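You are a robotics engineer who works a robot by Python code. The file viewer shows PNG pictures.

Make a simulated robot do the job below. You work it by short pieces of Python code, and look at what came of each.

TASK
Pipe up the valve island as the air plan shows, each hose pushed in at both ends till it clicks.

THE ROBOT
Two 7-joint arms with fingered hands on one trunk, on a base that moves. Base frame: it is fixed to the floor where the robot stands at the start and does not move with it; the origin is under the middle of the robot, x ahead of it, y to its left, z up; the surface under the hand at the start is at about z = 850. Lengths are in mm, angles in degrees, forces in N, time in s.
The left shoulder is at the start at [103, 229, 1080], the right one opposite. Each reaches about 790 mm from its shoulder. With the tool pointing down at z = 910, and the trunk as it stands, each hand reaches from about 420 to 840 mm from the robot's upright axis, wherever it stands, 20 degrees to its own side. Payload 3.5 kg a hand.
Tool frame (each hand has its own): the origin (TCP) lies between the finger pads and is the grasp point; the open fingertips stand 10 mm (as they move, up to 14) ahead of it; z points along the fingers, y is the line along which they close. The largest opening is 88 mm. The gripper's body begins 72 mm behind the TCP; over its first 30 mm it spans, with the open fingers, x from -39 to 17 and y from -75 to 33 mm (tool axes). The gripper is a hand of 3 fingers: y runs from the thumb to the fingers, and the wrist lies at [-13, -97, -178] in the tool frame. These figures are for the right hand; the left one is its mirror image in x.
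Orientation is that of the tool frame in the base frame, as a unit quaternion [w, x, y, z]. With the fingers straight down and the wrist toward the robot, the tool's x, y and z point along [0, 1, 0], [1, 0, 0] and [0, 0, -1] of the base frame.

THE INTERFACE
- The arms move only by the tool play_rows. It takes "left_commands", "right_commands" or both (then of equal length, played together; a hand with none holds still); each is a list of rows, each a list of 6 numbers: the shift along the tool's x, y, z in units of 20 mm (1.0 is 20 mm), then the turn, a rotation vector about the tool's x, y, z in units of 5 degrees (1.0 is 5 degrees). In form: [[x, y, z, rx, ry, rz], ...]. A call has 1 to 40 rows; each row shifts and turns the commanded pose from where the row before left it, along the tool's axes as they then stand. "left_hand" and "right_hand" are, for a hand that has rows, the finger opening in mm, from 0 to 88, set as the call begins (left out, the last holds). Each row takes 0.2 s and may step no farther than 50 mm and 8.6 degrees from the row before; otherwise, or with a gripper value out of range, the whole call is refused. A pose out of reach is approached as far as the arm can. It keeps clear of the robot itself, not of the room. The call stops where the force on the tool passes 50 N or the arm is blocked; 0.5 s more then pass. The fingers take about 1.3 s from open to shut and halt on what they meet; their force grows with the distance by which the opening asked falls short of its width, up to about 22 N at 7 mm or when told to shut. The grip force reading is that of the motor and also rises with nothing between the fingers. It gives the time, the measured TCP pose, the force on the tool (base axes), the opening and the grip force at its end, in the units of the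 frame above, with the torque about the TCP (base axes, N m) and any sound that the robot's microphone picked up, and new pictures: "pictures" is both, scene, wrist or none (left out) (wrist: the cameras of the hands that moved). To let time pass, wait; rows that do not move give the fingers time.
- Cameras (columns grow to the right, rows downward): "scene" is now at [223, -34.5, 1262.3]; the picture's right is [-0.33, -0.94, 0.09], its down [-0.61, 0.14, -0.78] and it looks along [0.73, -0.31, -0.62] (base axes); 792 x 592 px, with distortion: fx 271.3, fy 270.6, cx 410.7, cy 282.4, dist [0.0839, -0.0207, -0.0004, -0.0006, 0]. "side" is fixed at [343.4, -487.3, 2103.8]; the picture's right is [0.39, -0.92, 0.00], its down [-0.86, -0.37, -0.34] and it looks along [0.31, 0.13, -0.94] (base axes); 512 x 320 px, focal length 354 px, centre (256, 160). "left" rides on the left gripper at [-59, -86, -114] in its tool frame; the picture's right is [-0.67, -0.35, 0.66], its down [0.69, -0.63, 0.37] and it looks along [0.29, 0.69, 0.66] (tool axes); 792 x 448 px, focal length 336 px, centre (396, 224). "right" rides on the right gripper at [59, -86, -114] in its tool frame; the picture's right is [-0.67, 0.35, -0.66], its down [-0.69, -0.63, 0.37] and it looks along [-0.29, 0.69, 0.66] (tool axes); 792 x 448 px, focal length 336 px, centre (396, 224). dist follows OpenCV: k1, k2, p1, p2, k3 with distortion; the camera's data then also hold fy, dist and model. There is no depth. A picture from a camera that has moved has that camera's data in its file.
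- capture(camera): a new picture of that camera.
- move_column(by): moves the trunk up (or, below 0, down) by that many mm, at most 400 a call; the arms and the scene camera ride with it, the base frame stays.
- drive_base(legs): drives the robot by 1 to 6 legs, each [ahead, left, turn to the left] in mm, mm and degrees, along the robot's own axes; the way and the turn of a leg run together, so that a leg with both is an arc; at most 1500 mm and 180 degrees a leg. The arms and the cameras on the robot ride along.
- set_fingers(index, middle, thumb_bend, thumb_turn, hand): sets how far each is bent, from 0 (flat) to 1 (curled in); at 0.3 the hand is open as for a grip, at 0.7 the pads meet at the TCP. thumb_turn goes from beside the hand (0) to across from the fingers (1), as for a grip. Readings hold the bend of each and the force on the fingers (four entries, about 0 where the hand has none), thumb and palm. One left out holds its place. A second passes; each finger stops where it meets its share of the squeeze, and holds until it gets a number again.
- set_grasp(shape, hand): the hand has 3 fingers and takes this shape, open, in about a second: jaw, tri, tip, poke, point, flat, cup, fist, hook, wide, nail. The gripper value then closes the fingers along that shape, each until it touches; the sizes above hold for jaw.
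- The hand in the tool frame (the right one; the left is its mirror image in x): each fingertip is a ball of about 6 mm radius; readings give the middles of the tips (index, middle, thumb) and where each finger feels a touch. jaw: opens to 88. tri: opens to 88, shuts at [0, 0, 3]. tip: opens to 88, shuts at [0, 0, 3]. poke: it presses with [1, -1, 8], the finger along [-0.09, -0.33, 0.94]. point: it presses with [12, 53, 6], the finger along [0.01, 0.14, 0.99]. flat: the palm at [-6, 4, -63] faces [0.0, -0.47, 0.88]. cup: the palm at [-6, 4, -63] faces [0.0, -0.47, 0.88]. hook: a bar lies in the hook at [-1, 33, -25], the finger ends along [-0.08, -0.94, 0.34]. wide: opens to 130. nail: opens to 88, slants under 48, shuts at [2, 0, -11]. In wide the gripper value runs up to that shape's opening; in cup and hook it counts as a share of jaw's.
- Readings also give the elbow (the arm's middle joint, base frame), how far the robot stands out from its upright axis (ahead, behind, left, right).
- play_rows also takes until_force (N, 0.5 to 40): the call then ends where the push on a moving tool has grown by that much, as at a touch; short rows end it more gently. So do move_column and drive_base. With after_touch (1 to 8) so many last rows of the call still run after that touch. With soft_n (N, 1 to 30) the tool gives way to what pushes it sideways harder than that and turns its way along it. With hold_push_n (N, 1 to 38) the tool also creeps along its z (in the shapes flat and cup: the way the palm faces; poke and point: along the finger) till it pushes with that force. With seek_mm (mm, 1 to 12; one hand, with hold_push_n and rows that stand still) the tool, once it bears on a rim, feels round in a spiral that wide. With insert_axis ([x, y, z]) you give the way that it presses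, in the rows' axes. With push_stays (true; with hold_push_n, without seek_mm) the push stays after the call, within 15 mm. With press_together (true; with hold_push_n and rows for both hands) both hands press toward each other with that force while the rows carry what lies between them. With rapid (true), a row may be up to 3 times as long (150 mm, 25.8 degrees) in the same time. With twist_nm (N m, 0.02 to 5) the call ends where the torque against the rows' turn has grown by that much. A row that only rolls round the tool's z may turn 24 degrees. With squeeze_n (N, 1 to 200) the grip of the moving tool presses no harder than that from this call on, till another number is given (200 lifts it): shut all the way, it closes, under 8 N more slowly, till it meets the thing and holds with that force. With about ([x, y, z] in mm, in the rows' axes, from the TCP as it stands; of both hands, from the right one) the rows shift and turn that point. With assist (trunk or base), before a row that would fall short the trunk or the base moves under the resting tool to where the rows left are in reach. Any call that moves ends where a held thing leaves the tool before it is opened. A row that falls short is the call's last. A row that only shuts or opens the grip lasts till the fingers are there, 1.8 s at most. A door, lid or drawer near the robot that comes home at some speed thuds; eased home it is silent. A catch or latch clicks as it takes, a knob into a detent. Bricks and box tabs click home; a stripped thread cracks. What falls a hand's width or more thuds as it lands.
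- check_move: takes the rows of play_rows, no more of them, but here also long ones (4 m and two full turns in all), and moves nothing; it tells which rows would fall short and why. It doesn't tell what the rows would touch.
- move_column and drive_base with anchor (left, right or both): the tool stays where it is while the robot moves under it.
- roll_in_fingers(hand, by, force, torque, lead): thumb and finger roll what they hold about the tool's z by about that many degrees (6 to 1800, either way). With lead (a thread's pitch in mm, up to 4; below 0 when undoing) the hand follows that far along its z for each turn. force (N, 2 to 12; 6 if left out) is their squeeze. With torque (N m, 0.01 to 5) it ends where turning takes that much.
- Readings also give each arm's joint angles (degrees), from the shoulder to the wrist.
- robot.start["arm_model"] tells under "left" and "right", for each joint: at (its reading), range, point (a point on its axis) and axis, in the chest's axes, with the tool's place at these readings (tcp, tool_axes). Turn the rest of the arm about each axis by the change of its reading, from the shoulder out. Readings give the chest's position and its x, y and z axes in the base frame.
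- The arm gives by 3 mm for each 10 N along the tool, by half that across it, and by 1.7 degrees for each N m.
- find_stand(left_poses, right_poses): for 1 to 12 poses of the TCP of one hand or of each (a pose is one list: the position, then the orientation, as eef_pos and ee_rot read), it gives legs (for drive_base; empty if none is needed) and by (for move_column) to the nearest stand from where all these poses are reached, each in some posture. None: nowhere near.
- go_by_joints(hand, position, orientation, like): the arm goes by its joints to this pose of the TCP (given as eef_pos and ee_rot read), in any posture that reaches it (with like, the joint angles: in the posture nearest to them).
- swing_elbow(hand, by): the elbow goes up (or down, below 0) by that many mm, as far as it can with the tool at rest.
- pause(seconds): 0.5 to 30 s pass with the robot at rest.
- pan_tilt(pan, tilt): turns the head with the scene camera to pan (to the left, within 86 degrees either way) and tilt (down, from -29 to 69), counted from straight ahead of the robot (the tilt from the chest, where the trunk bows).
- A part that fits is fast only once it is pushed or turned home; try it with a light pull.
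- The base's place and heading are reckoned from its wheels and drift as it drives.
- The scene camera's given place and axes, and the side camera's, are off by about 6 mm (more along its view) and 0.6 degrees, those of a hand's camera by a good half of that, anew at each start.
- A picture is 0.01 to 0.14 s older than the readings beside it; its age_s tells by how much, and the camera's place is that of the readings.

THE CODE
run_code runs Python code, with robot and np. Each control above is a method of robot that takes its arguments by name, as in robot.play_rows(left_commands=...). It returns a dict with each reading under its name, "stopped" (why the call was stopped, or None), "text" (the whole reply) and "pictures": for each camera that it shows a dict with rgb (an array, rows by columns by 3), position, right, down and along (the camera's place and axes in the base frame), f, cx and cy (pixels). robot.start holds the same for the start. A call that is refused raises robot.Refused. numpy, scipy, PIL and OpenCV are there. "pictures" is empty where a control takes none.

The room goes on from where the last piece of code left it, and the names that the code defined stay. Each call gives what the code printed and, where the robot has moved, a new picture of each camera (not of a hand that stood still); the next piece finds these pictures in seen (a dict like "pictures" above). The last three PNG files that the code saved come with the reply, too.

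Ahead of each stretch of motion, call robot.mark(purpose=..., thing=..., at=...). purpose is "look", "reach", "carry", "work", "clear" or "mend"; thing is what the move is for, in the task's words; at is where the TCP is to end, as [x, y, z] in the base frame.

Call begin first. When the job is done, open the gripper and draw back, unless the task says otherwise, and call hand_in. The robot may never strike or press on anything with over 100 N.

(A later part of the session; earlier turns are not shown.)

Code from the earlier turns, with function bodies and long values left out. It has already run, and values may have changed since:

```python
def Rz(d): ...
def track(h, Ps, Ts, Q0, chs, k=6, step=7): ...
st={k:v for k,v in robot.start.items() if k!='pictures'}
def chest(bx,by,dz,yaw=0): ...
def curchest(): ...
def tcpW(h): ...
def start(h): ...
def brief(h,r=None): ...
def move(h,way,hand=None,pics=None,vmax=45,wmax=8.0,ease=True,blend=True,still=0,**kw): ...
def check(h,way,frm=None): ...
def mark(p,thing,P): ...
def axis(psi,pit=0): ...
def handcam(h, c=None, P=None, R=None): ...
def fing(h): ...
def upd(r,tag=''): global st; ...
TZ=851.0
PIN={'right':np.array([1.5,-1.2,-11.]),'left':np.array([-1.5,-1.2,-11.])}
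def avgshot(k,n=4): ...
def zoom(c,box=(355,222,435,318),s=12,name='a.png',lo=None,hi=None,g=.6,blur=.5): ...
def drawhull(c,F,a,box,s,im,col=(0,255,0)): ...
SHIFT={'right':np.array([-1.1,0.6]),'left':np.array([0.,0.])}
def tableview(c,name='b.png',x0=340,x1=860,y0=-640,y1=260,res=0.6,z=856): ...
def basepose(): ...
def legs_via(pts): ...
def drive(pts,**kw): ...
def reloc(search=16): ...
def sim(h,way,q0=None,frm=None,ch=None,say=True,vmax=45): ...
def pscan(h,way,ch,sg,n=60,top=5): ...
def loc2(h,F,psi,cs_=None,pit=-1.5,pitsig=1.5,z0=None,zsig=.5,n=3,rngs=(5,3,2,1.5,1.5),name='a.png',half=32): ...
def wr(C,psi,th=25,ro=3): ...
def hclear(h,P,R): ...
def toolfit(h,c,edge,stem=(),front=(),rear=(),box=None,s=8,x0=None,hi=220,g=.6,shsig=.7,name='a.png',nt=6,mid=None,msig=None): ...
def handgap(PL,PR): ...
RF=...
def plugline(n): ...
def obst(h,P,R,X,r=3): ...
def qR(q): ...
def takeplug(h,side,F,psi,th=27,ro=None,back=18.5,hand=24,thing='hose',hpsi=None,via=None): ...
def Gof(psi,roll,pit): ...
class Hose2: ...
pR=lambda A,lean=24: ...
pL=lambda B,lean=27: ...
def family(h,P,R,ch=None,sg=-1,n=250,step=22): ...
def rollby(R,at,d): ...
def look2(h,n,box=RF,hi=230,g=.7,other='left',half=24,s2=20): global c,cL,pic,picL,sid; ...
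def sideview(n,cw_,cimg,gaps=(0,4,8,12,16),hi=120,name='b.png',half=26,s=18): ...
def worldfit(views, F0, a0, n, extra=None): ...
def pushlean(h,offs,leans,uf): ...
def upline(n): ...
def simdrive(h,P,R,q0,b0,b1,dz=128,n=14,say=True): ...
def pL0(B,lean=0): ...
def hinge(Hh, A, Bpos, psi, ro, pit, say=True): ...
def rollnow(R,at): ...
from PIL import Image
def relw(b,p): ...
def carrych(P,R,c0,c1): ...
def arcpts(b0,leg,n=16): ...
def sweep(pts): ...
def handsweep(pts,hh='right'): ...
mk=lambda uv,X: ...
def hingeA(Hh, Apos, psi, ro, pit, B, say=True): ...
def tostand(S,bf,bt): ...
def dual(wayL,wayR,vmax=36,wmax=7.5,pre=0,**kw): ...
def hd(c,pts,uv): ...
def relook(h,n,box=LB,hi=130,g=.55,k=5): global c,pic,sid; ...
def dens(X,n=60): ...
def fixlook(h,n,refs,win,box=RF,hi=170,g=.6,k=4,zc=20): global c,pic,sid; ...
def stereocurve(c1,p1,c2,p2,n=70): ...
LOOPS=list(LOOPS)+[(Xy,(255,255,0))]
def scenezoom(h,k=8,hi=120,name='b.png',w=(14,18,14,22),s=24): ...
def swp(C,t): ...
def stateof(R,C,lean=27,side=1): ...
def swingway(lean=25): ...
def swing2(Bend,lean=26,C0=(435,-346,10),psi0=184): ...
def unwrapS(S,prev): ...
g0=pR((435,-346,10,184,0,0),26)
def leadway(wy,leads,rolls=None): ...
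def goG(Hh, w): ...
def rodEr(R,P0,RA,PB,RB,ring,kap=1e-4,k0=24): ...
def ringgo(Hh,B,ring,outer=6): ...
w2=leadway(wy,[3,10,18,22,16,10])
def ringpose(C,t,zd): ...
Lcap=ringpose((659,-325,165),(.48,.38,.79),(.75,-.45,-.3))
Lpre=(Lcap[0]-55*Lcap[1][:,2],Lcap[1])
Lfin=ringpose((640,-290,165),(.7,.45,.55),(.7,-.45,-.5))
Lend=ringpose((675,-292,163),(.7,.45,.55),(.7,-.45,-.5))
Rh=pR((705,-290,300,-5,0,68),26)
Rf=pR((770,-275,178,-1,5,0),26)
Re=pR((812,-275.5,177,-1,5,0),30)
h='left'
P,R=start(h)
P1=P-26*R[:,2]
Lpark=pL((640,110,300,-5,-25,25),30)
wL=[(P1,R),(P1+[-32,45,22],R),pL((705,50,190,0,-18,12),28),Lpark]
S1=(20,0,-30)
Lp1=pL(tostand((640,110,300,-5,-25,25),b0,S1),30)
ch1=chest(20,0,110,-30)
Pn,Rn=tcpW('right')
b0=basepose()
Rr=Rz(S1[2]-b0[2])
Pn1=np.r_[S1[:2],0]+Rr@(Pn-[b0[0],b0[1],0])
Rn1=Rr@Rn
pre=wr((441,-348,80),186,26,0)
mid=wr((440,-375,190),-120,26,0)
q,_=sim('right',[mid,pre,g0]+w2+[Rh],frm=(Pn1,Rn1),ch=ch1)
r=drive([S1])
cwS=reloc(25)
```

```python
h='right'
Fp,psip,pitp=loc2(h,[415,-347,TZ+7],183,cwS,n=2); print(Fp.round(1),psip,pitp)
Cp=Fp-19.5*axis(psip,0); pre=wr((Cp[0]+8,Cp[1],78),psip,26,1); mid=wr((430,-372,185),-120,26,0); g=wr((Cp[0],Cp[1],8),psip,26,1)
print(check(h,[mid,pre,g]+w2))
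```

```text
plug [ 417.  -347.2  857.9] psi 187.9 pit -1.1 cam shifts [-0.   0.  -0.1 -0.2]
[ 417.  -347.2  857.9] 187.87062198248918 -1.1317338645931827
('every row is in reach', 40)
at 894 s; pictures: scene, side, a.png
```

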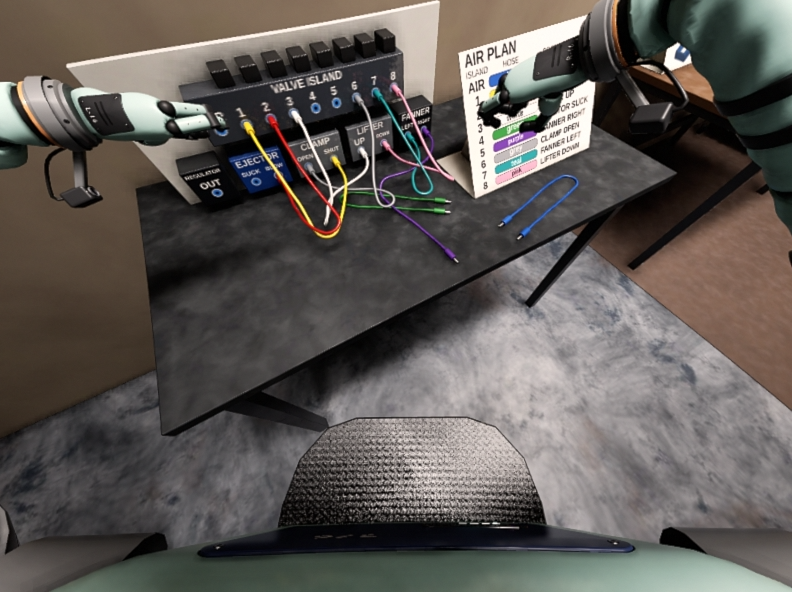

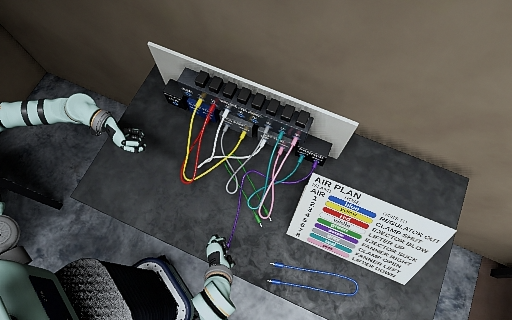

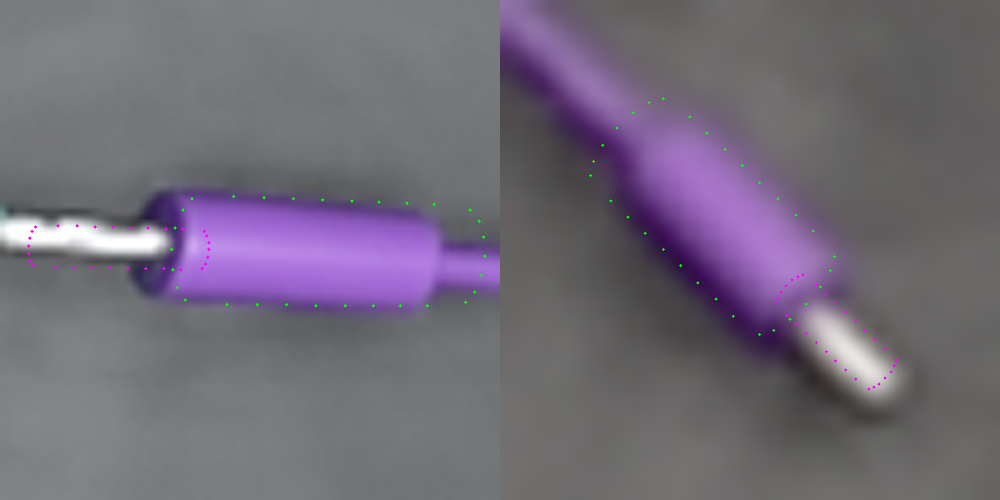

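```python
Fp=np.array([413,-347,TZ+7.]); psip=185
Cp=Fp-19.5*axis(psip,0); pre=wr((Cp[0]+8,Cp[1],76),psip,26,1); mid=wr((428,-372,185),-120,26,0)
mark('reach','purple hose plug',wr((Cp[0],Cp[1],8),psip,26,1)[0])
r=move(h,[mid,pre],vmax=40,wmax=8,hand=24)
Fp,psip,pitp=loc2(h,Fp,psip,cwS,half=45); print(Fp.round(1),psip,pitp)
```

```text
right t=898.0 P=[ 433.7 -347.4  918.6] F=[ 0.   0.  -0.3] M=[ 0.    0.05 -0.01] w=24.6 g=0.0 q=[  97   15  -98   58  128 -134  156] el=[ 238. -348. 1182.] err=[-0.7 -0.2  0.8] 0.2deg
   right joints allow a turn about the tool's z of : [20.0, -160.0]
plug [ 414.2 -347.5  857.7] psi 185.8 pit -1.4 cam shifts [-0.1  0.   0.2  0.1]
[ 414.2 -347.5  857.7] 185.8264633467128 -1.4448799388356315
at 898 s; pictures: scene, right, side, a.png
```

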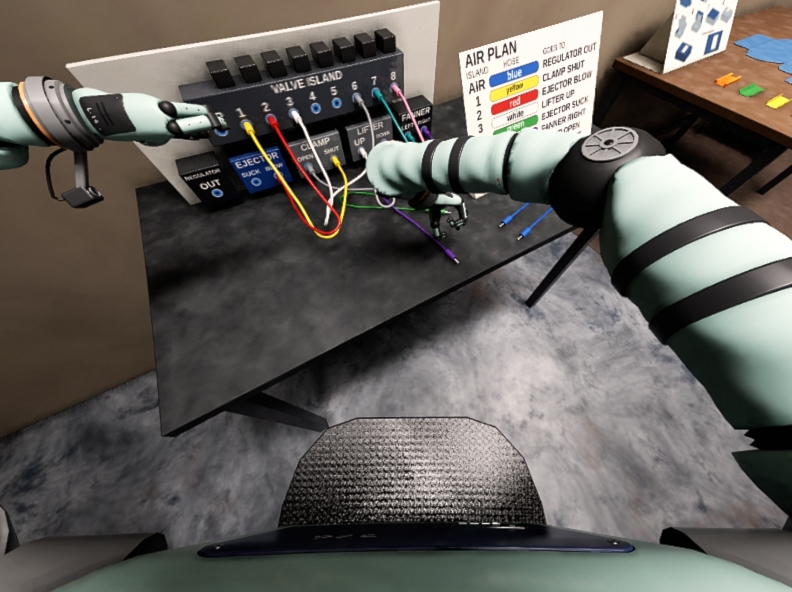

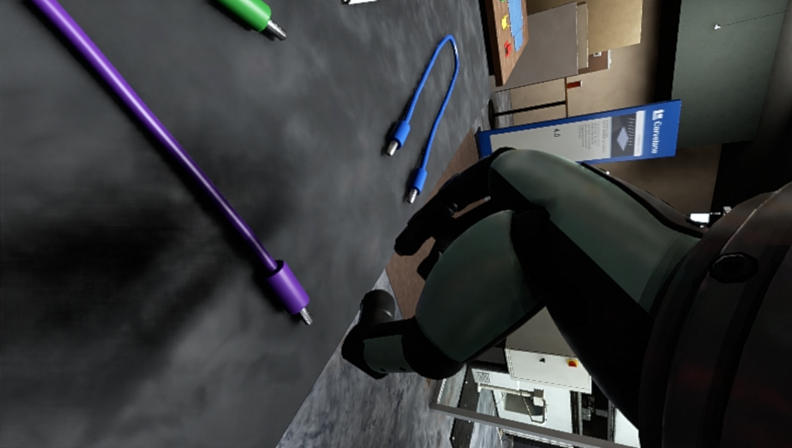

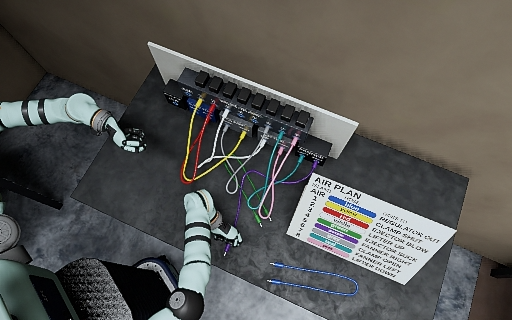

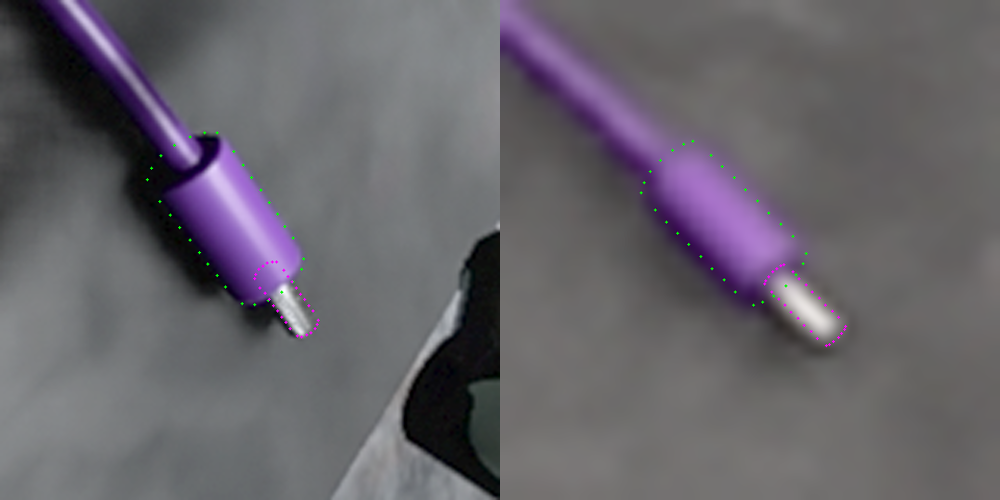

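```python
r=takeplug(h,1,Fp,psip,th=27,ro=2,back=19,thing='purple hose plug')
c=avgshot(h,2); at=np.array([-np.cos(np.radians(27)),0,np.sin(np.radians(27))]); Ft=PIN[h]+19*at
ct=handcam(h,c,np.zeros(3),np.eye(3)); ct['cx']-=SHIFT[h][0]; ct['cy']-=SHIFT[h][1]
Image.fromarray(drawhull(ct,Ft,at,RF,10,zoom(c,RF,10,None,hi=170,g=.6))).save('a.png')
```

```text
right t=900.0 P=[ 425.4 -348.9  852.6] F=[-0.2 -0.5 -0.2] M=[-0.01  0.01 -0.02] w=24.6 g=0.1 q=[  89   11 -100   52  118 -128  152] el=[ 239. -334. 1135.] err=[-1.5 -1.2  0.2] 0.2deg
   right joints allow a turn about the tool's z of : [20.0, -150.0]
off [0.3 0.8 0.1]
stopped PIN [ 433.5 -347.2    5.9] F [-0.1, -0.2, 1.0]
right t=903.2 P=[ 426.2 -349.   847.1] F=[-0.6  0.5  1. ] M=[-0.02 -0.03  0.  ] w=9.0 g=9.8 q=[  89   10 -100   51  117 -127  151] el=[ 239. -330. 1132.] err=[-1.1  0.3 -0.7] 0.1deg
   left_mean force : [-0.15, 0.13, -0.07]
   right_mean force : [0.01, 0.25, 1.39]
   right_touch : [[3.2, 5.5, -10.4], None, [2.1, -8.3, -11.9]]
   right joints allow a turn about the tool's z of : [20.0, -150.0]
  tips [[2.5, 8.4, -11.1], [-6.9, -3.6, -45.4], [1.6, -11.9, -12.3]] ff [9.3, 0.0, 0.1, 0.0, 8.7, 0.0] touch [[3.2, 5.5, -10.4], None, [2.1, -8.3, -11.9]]
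at 903 s; pictures: scene, right, side, a.png
```

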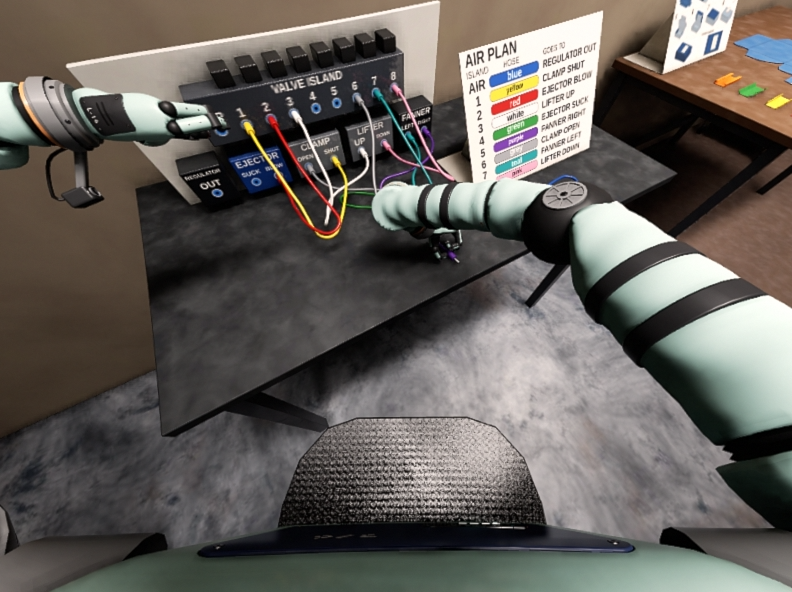

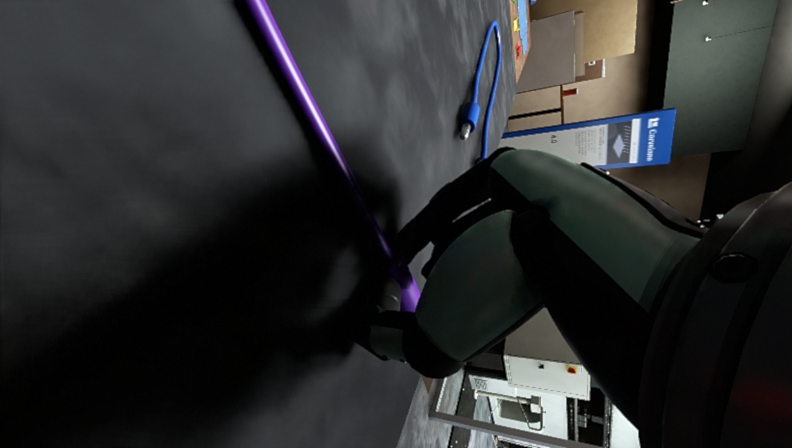

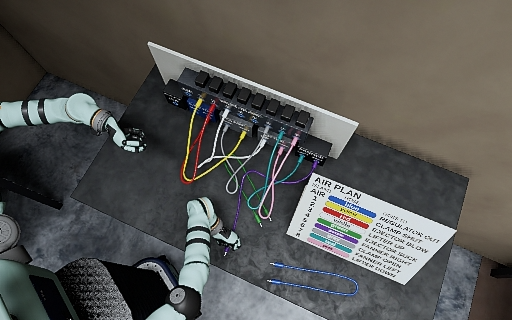

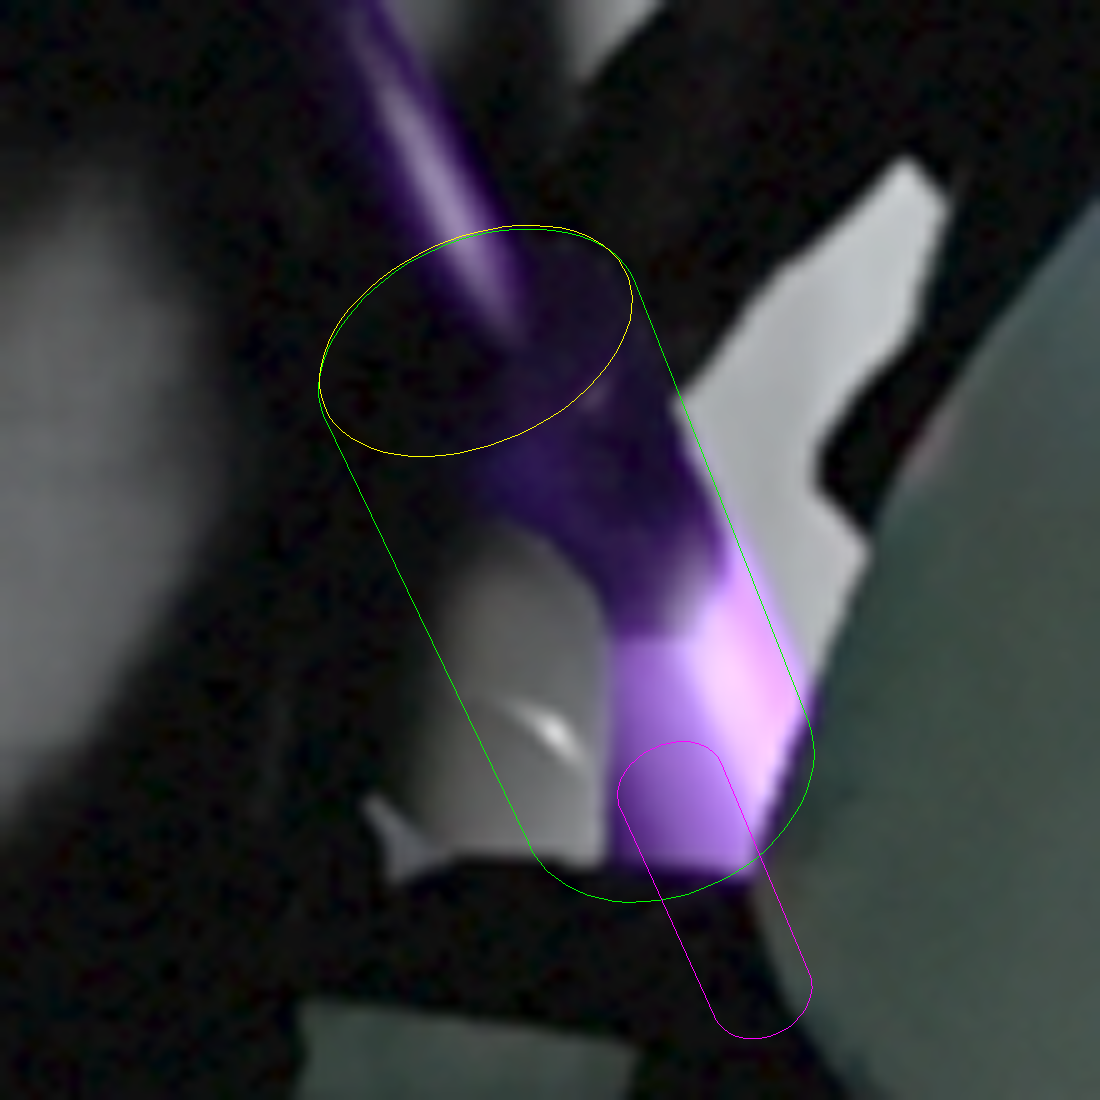

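```python
Bend=(672,-310,305,-15,0,63)
wy,v=swing2(Bend,27,(433.5,-347,8),185.8); w2=leadway(wy,[3,10,18,22,16,10])
P,R=start(h); up=(P+[0,-1,8],R)
mark('carry','purple hose plug',pR((770,-275,178,-1,5,0),26)[0])
r=move(h,[up]+w2[:2],vmax=24,wmax=7); fing(h)
```

```text
right t=905.0 P=[ 453.2 -372.1  944.5] F=[-0.6 -0.6  0.1] M=[0.   0.01 0.01] w=8.9 g=9.6 q=[  98    9 -103   53  116 -140  139] el=[ 251. -318. 1174.] err=[-0.4  1.9  0.4] 0.3deg
   right_touch : [[2.6, 4.6, -10.5], None, [2.3, -7.9, -11.9]]
   right joints allow a turn about the tool's z of : [20.0, -130.0]
  tips [[2.5, 8.4, -11.1], [-7.4, -1.2, -49.3], [1.6, -13.7, -11.7]] ff [8.0, 0.0, 0.0, 0.0, 8.0, 0.0] touch [[2.6, 4.6, -10.5], None, [2.3, -7.9, -11.9]]
at 905 s; pictures: scene, right, side
```

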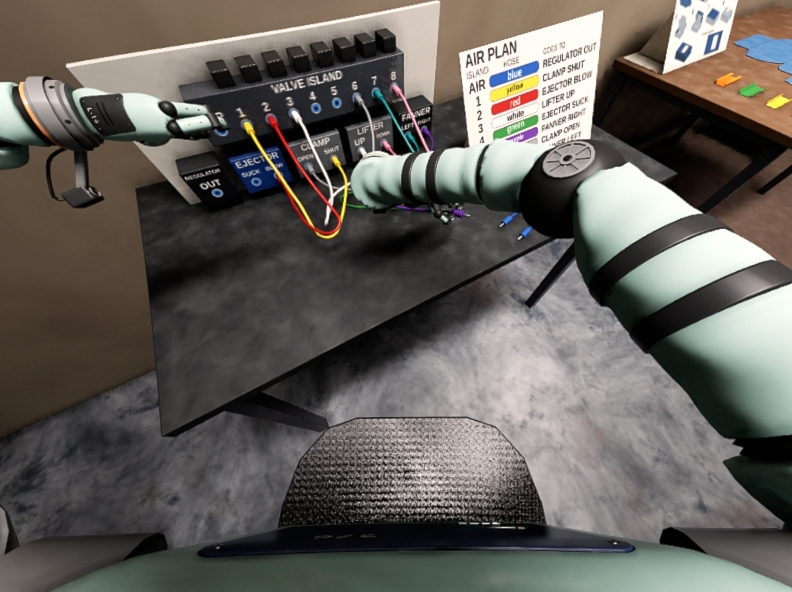

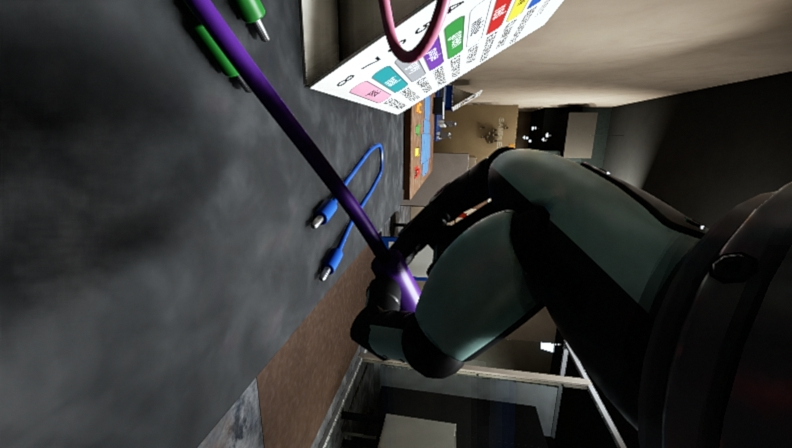

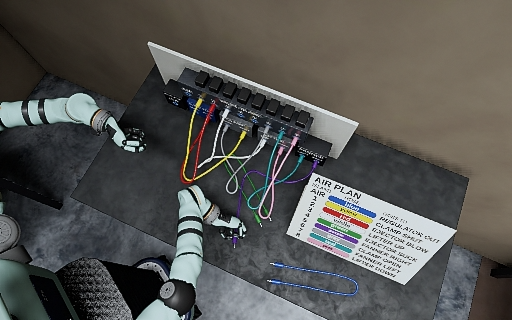

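```python
cl=avgshot('left',2); cs=avgshot('side',6)
Image.fromarray(zoom(cl,(540,40,792,400),3.2,None,hi=220,g=.7)).save('a.png')
Image.fromarray(zoom(cs,(195,130,325,255),8,None,hi=220,g=.7)).save('b.png')
```

```text
at 905 s; pictures: a.png, b.png
```

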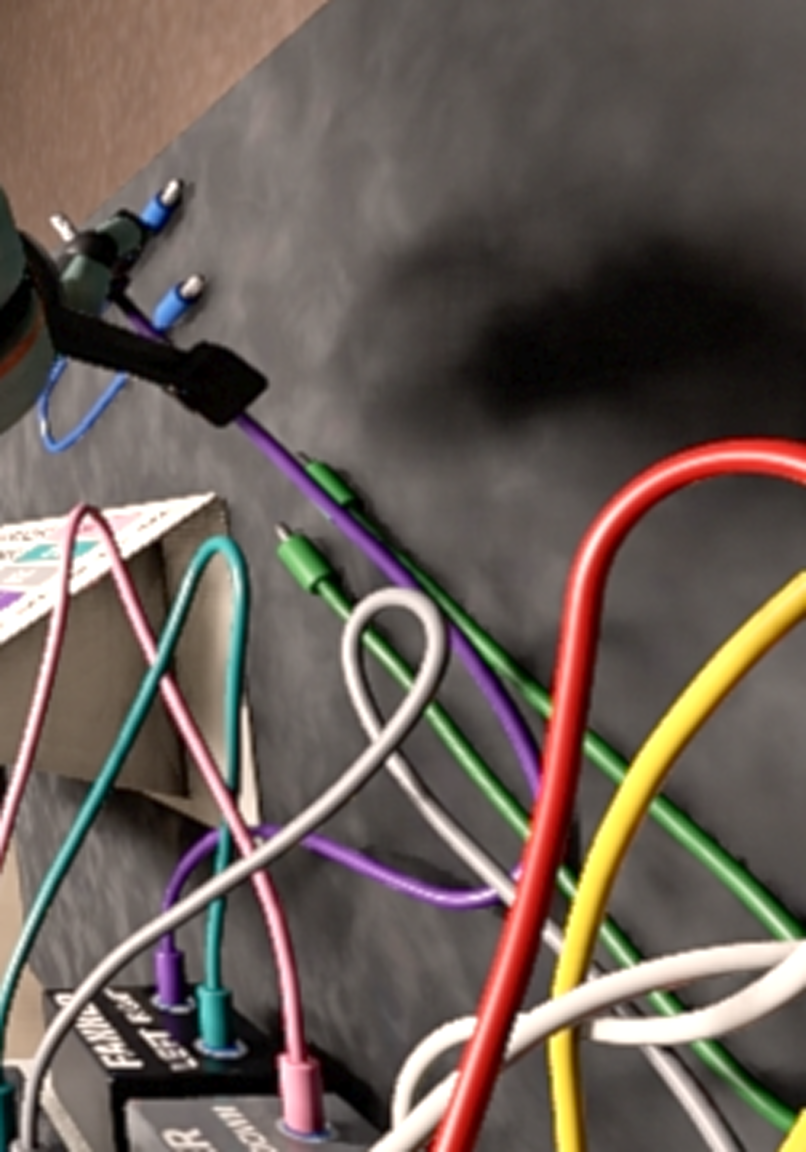

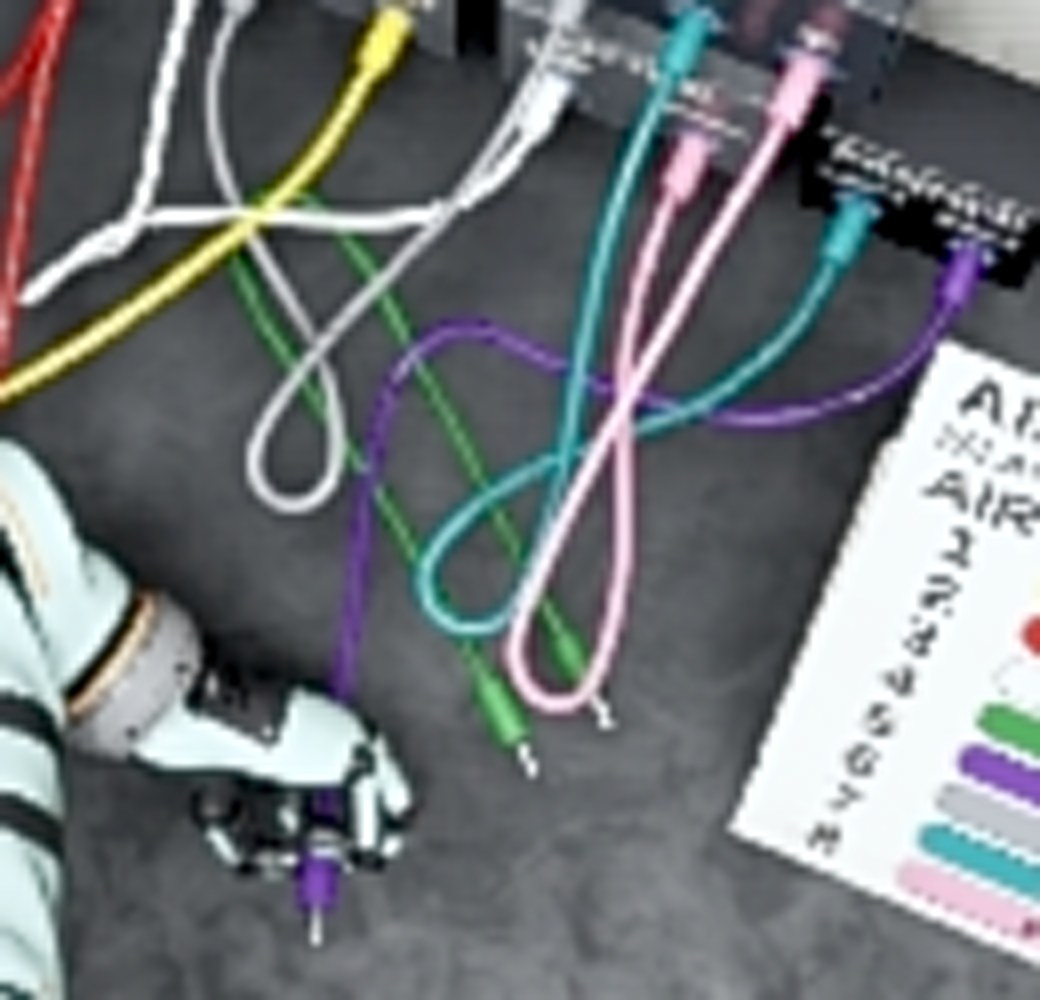

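```python
print([[obst(h,*w,dens(l[0])) for l in LOOPS[:4]] for w in w2[2:]])
r=move(h,w2[2:],vmax=36,wmax=8); fing(h)
c=avgshot(h,2); ct=handcam(h,c,np.zeros(3),np.eye(3)); ct['cx']-=SHIFT[h][0]; ct['cy']-=SHIFT[h][1]
Image.fromarray(drawhull(ct,Ft,at,RF,10,zoom(c,RF,10,None,hi=170,g=.6))).save('a.png')
```

```text
[[np.float64(139.0), np.float64(132.0), np.float64(142.0), np.float64(149.0)], [np.float64(131.0), np.float64(141.0), np.float64(184.0), np.float64(197.0)], [np.float64(131.0), np.float64(158.0), np.float64(193.0), np.float64(236.0)], [np.float64(128.0), np.float64(160.0), np.float64(175.0), np.float64(238.0)]]
right t=909.4 P=[ 682.  -310.3 1160.7] F=[ 1.4 -0.2 -0.8] M=[0.   0.02 0.  ] w=8.1 g=9.8 q=[ 111   24 -124   58  -56  -46  116] el=[ 218. -368. 1265.] err=[-0.5  1.3  1.3] 0.4deg
   right_touch : [[2.3, 5.0, -11.1], None, [1.8, -9.1, -11.9]]
   right joints allow a turn about the tool's z of : [80.0, -60.0]
  tips [[2.7, 7.9, -10.9], [-7.1, -1.2, -50.3], [1.6, -13.7, -11.7]] ff [9.3, 0.0, 0.0, 0.0, 9.3, 0.0] touch [[2.3, 5.0, -11.1], None, [1.8, -9.1, -11.9]]
at 909 s; pictures: scene, right, side, a.png
```

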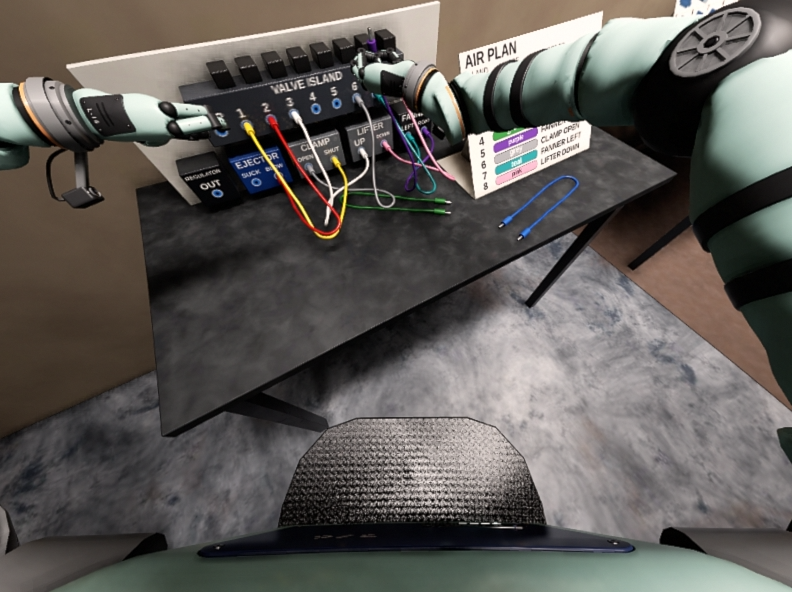

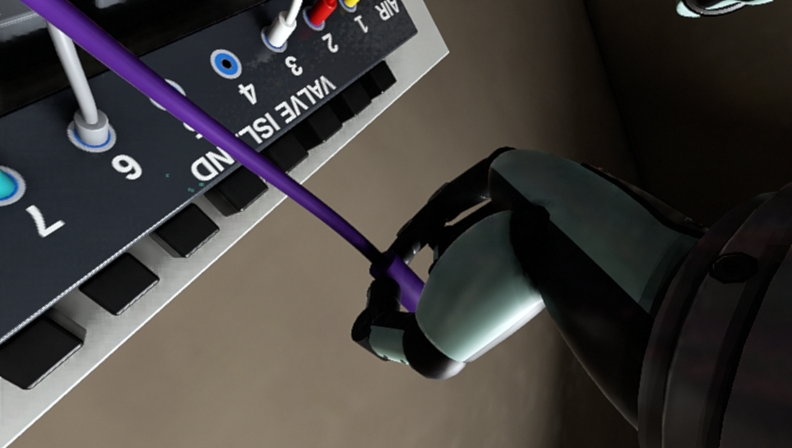

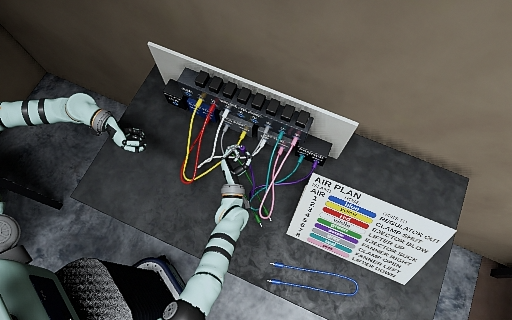

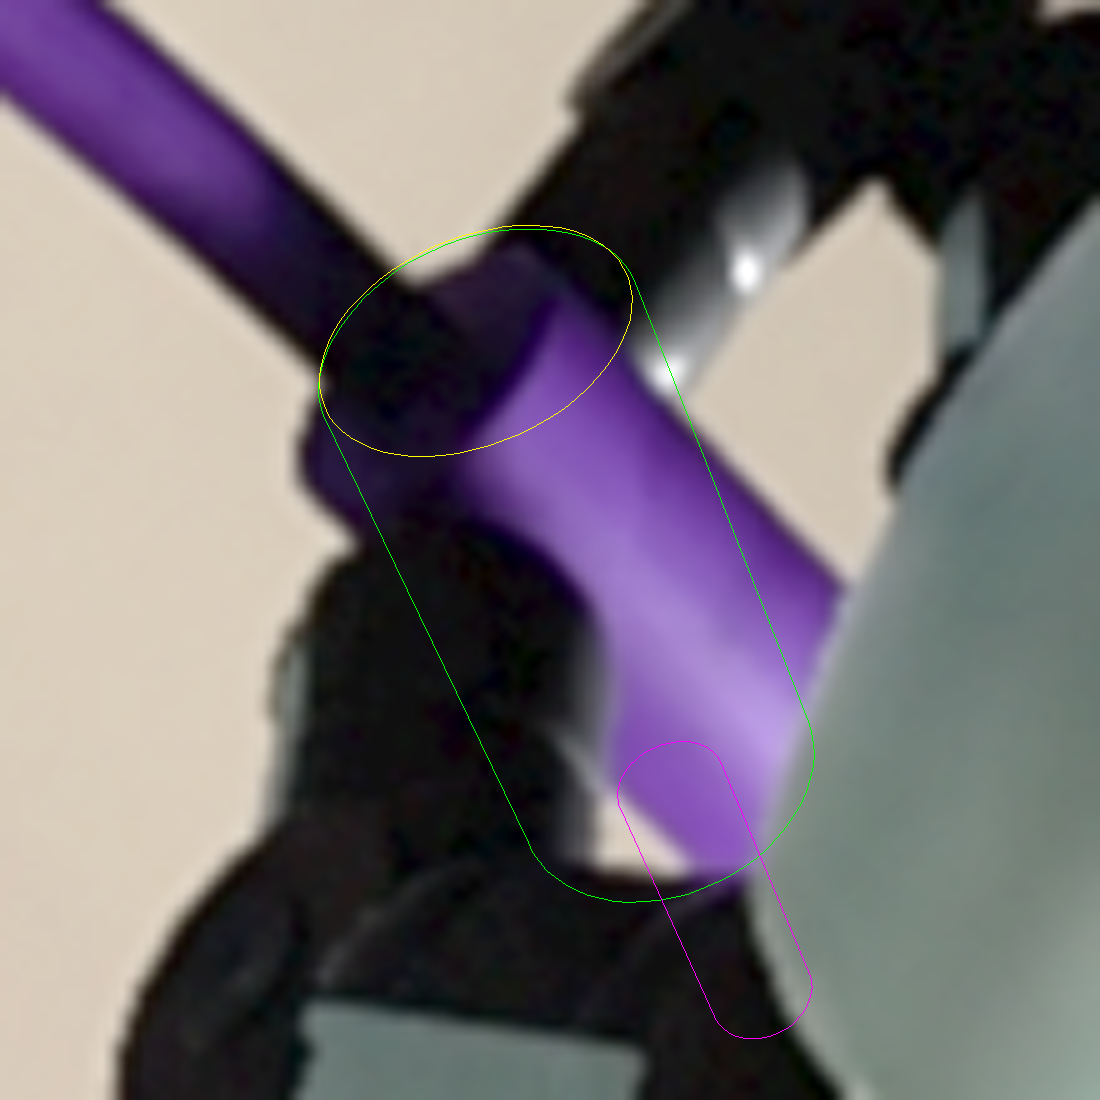

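```python
a0=np.array([-np.cos(np.radians(5)),0,np.sin(np.radians(5))])
Ft,at=toolfit(h,c,[(690,432),(760,505),(838,582),(620,798),(690,862),(345,520)],rear=[(298,460),(308,415),(450,277),(500,250)],box=RF,s=10,x0=(PIN[h]+19*a0,a0),nt=2,hi=170,name='c.png')
cl=avgshot('left',2); cs=avgshot('side',6)
Image.fromarray(zoom(cl,(380,120,760,420),3.2,None,hi=220,g=.7)).save('a.png')
Image.fromarray(zoom(cs,(195,130,325,255),8,None,hi=220,g=.7)).save('b.png')
P,R=start(h); a=R@at; print('plug heading',np.degrees(np.arctan2(a[1],a[0])),'pitch',np.degrees(np.arcsin(a[2])))
```

```text
front [-18.5  -1.8 -10.4] axis [-1.   -0.    0.04] +- [4.2 3.4] lean 2.6 yaw -0.2 shift/bias [-0.8  0.6 -0.9] tip [-34.   -1.8  -9.7] +- [0.4 2.2 2.7]
  res [-0.7 -0.5  0.5  0.4 -0.6 -0.6 -0.4  0.7 -0.7  0.3 -0.1  0.1  0.  -0.3  0.   0.1  0.  -1.8] pinch behind front 20.8 mid [  2.2  -1.8 -11.4] 2
plug heading 166.25592384465074 pitch 82.58164750541218
at 909 s; pictures: c.png, a.png, b.png
```

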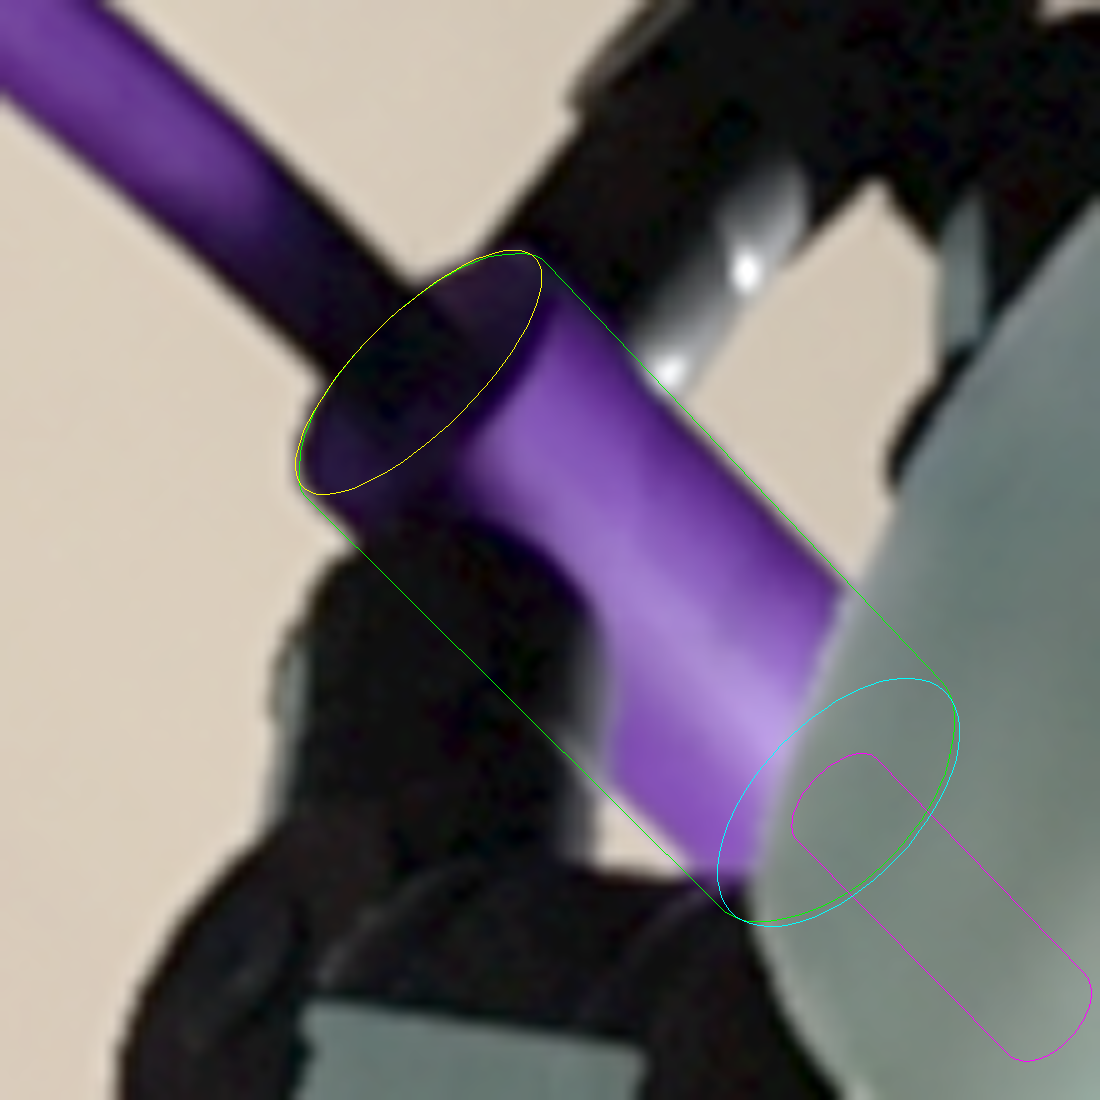

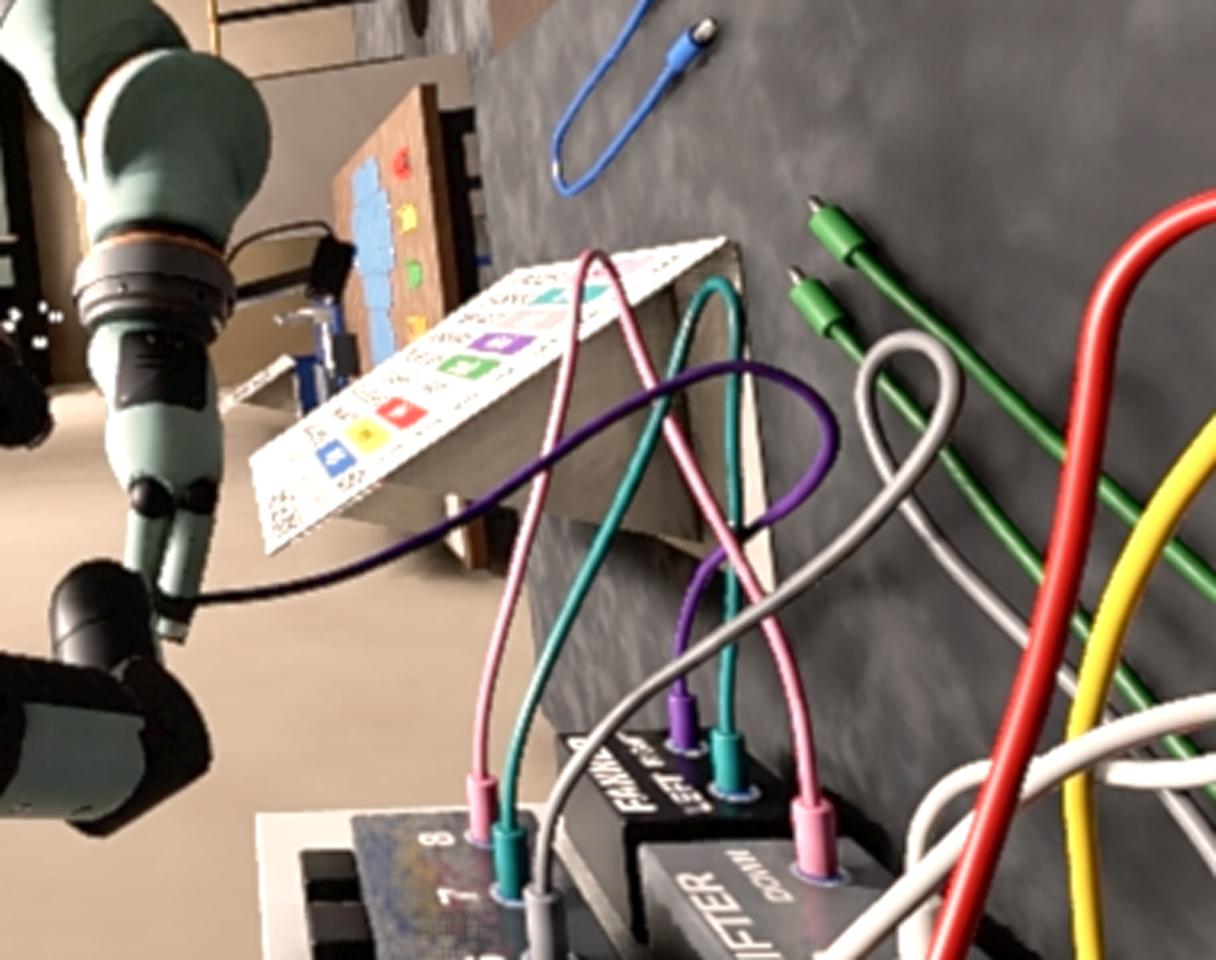

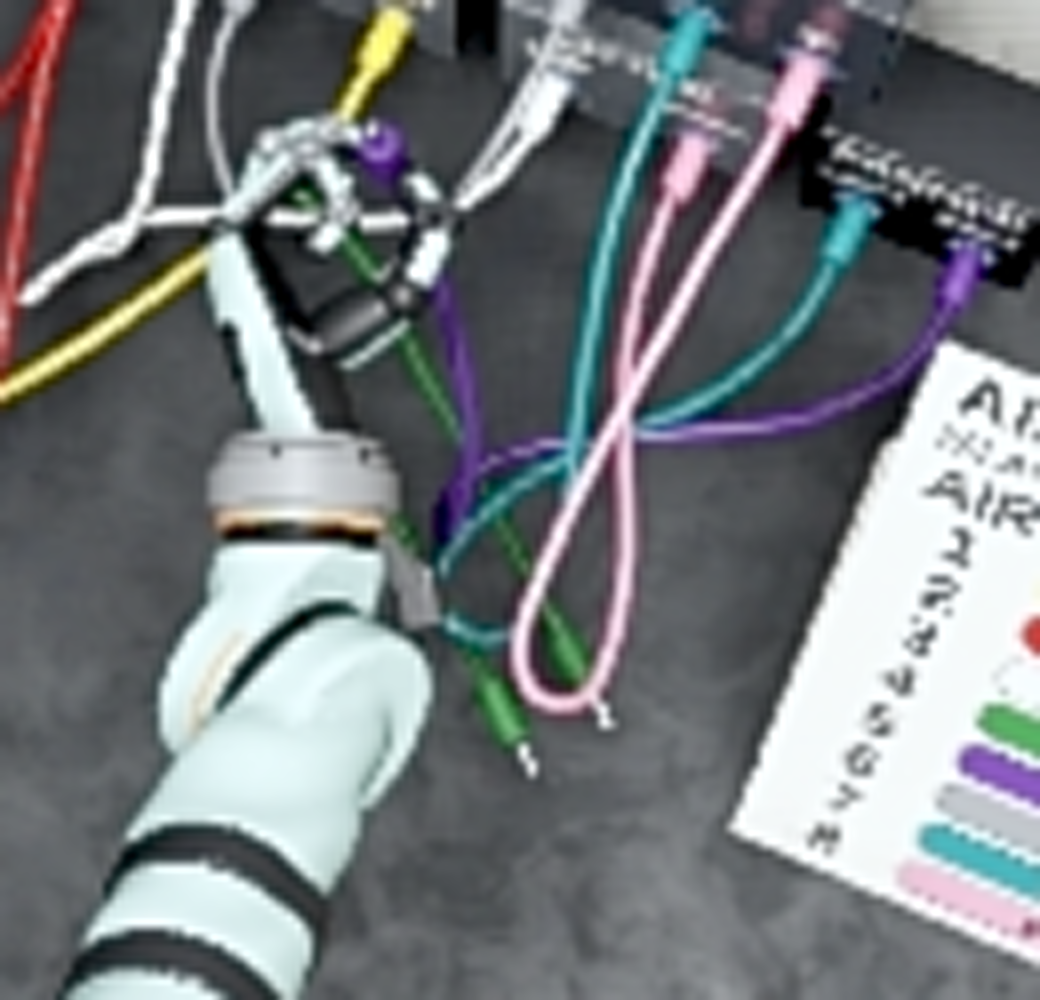

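```python
S2=(143,-180,0); b0=basepose(); P,R=start(h)
print(sweep([S2])); handsweep([S2],'left')
q=np.array(st['right_joint angles'],float)[None]; out=[]
A_=arcpts(b0,legs_via([S2])[0],14)
for x,y,yw in A_:
    QQ,S=track('right',[P,P],[R,R],q,chest(x,y,110,yw)); q=QQ[:,-1]; out.append(int(S.min()))
print(out,q.round()); print(np.round(A_).tolist())
```

```text
base [137, 133, 129, 124, 120, 115, 110, 103, 96, 89, 81, 74, 66, 58, 50, 42]
left [230, 227, 224, 221, 219, 217, 216, 211, 208, 204, 202, 200, 199, 198, 198, 199]
right [157, 148, 134, 120, 107, 95, 84, 74, 65, 58, 52, 49, 41, 34, 29, 16]
[ 42 198  16]
[(588, -29, 480), (597, -19, 490), (606, -8, 501), (613, 2, 513), (621, 14, 524), (627, 26, 537), (633, 39, 549), (638, 51, 562), (642, 65, 575), (646, 78, 588)]
[31, 48, 55, 61, 55, 49, 44, 39, 34, 30, 25, 21, 16, 12] [[ 31.  16. -12. 132.  22. -61. -62.]]
[[24.0, 1.0, -30.0], [29.0, -15.0, -28.0], [35.0, -31.0, -26.0], [42.0, -46.0, -23.0], [50.0, -61.0, -21.0], [58.0, -76.0, -19.0], [67.0, -91.0, -16.0], [76.0, -105.0, -14.0], [86.0, -118.0, -12.0], [96.0, -132.0, -9.0], [107.0, -144.0, -7.0], [119.0, -157.0, -5.0], [131.0, -169.0, -2.0], [143.0, -180.0, 0.0]]
at 909 s; pictures: none, as the robot has not moved
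```

```python
for S in [(143,-150,0),(120,-150,0),(100,-150,0),(110,-110,0),(130,-110,0),(110,-130,-8)]:
    ch=chest(S[0],S[1],110,S[2]); o=[]
    for hh,w in (('left',[Lpre,Lcap,Lfin,Lend]),('right',[(P,R),Rh,Rf,Re,pR((820,-275.5,177,-1,5,0),30)])):
        v2,q2,sc2=pscan(hh,w,ch,-1,n=80); o.append((hh,int(v2),sc2))
    print(S,o)
```

```text
(143, -150, 0) [('left', 40, [41, 44, 49]), ('right', 10, [19, 23, 44, 40])]
(120, -150, 0) [('left', 44, [44, 48, 50]), ('right', 16, [25, 29, 33, 28])]
(100, -150, 0) [('left', 43, [43, 47, 49]), ('right', 14, [28, 27, 21, 14])]
(110, -110, 0) [('left', 36, [36, 41, 42]), ('right', 18, [28, 31, 26, 21])]
(130, -110, 0) [('left', 37, [37, 42, 44]), ('right', 13, [23, 26, 37, 33])]
(110, -130, -8) [('left', 41, [47, 45, 53]), ('right', -106, [34, 26, -103, -106])]
at 909 s; pictures: none, as the robot has not moved
```

```python
S2=(125,-138,0); mark('carry','purple hose plug',P)
r=drive([S2],anchor='right'); cwS=reloc(25); brief('right',r); fing('right')
c=avgshot(h,2); ct=handcam(h,c,np.zeros(3),np.eye(3)); ct['cx']-=SHIFT[h][0]; ct['cy']-=SHIFT[h][1]
Image.fromarray(drawhull(ct,Ft,at,RF,10,zoom(c,RF,10,None,hi=170,g=.6))).save('a.png')
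```

```text
legs [[135.8, -108.6, 30.3]]
scene 5 ports; offset [0.  0.2 0.8] spread [0.  0.4 0.3] ncc 0.94 
rms 0.16 panel [ 827.05   -1.04 1027.82  902.8 ] +- [0. 0. 0. 0.] pitch -49.97 stand [13.09  3.23 -1.68] +- [1.35 3.05 0.22]
base [ 119.4 -138.3    0.2]
right t=914.5 P=[ 678.9 -307.9 1162.4] F=[ 0.1  0.2 -0.3] M=[ 0.01  0.01 -0.01] w=8.1 g=10.1 q=[ 122   67 -132  129   -7  -80   70] el=[ 390. -549. 1341.]
   right_touch : [[2.5, 4.4, -11.4], None, [2.5, -8.4, -11.3]]
  tips [[3.2, 8.0, -10.1], [-7.7, -1.2, -48.6], [3.6, -12.9, -12.5]] ff [8.6, 0.1, 0.1, 0.1, 8.6, 0.0] touch [[2.5, 4.4, -11.4], None, [2.5, -8.4, -11.3]]
at 916 s; pictures: scene, right, left, side, a.png
```

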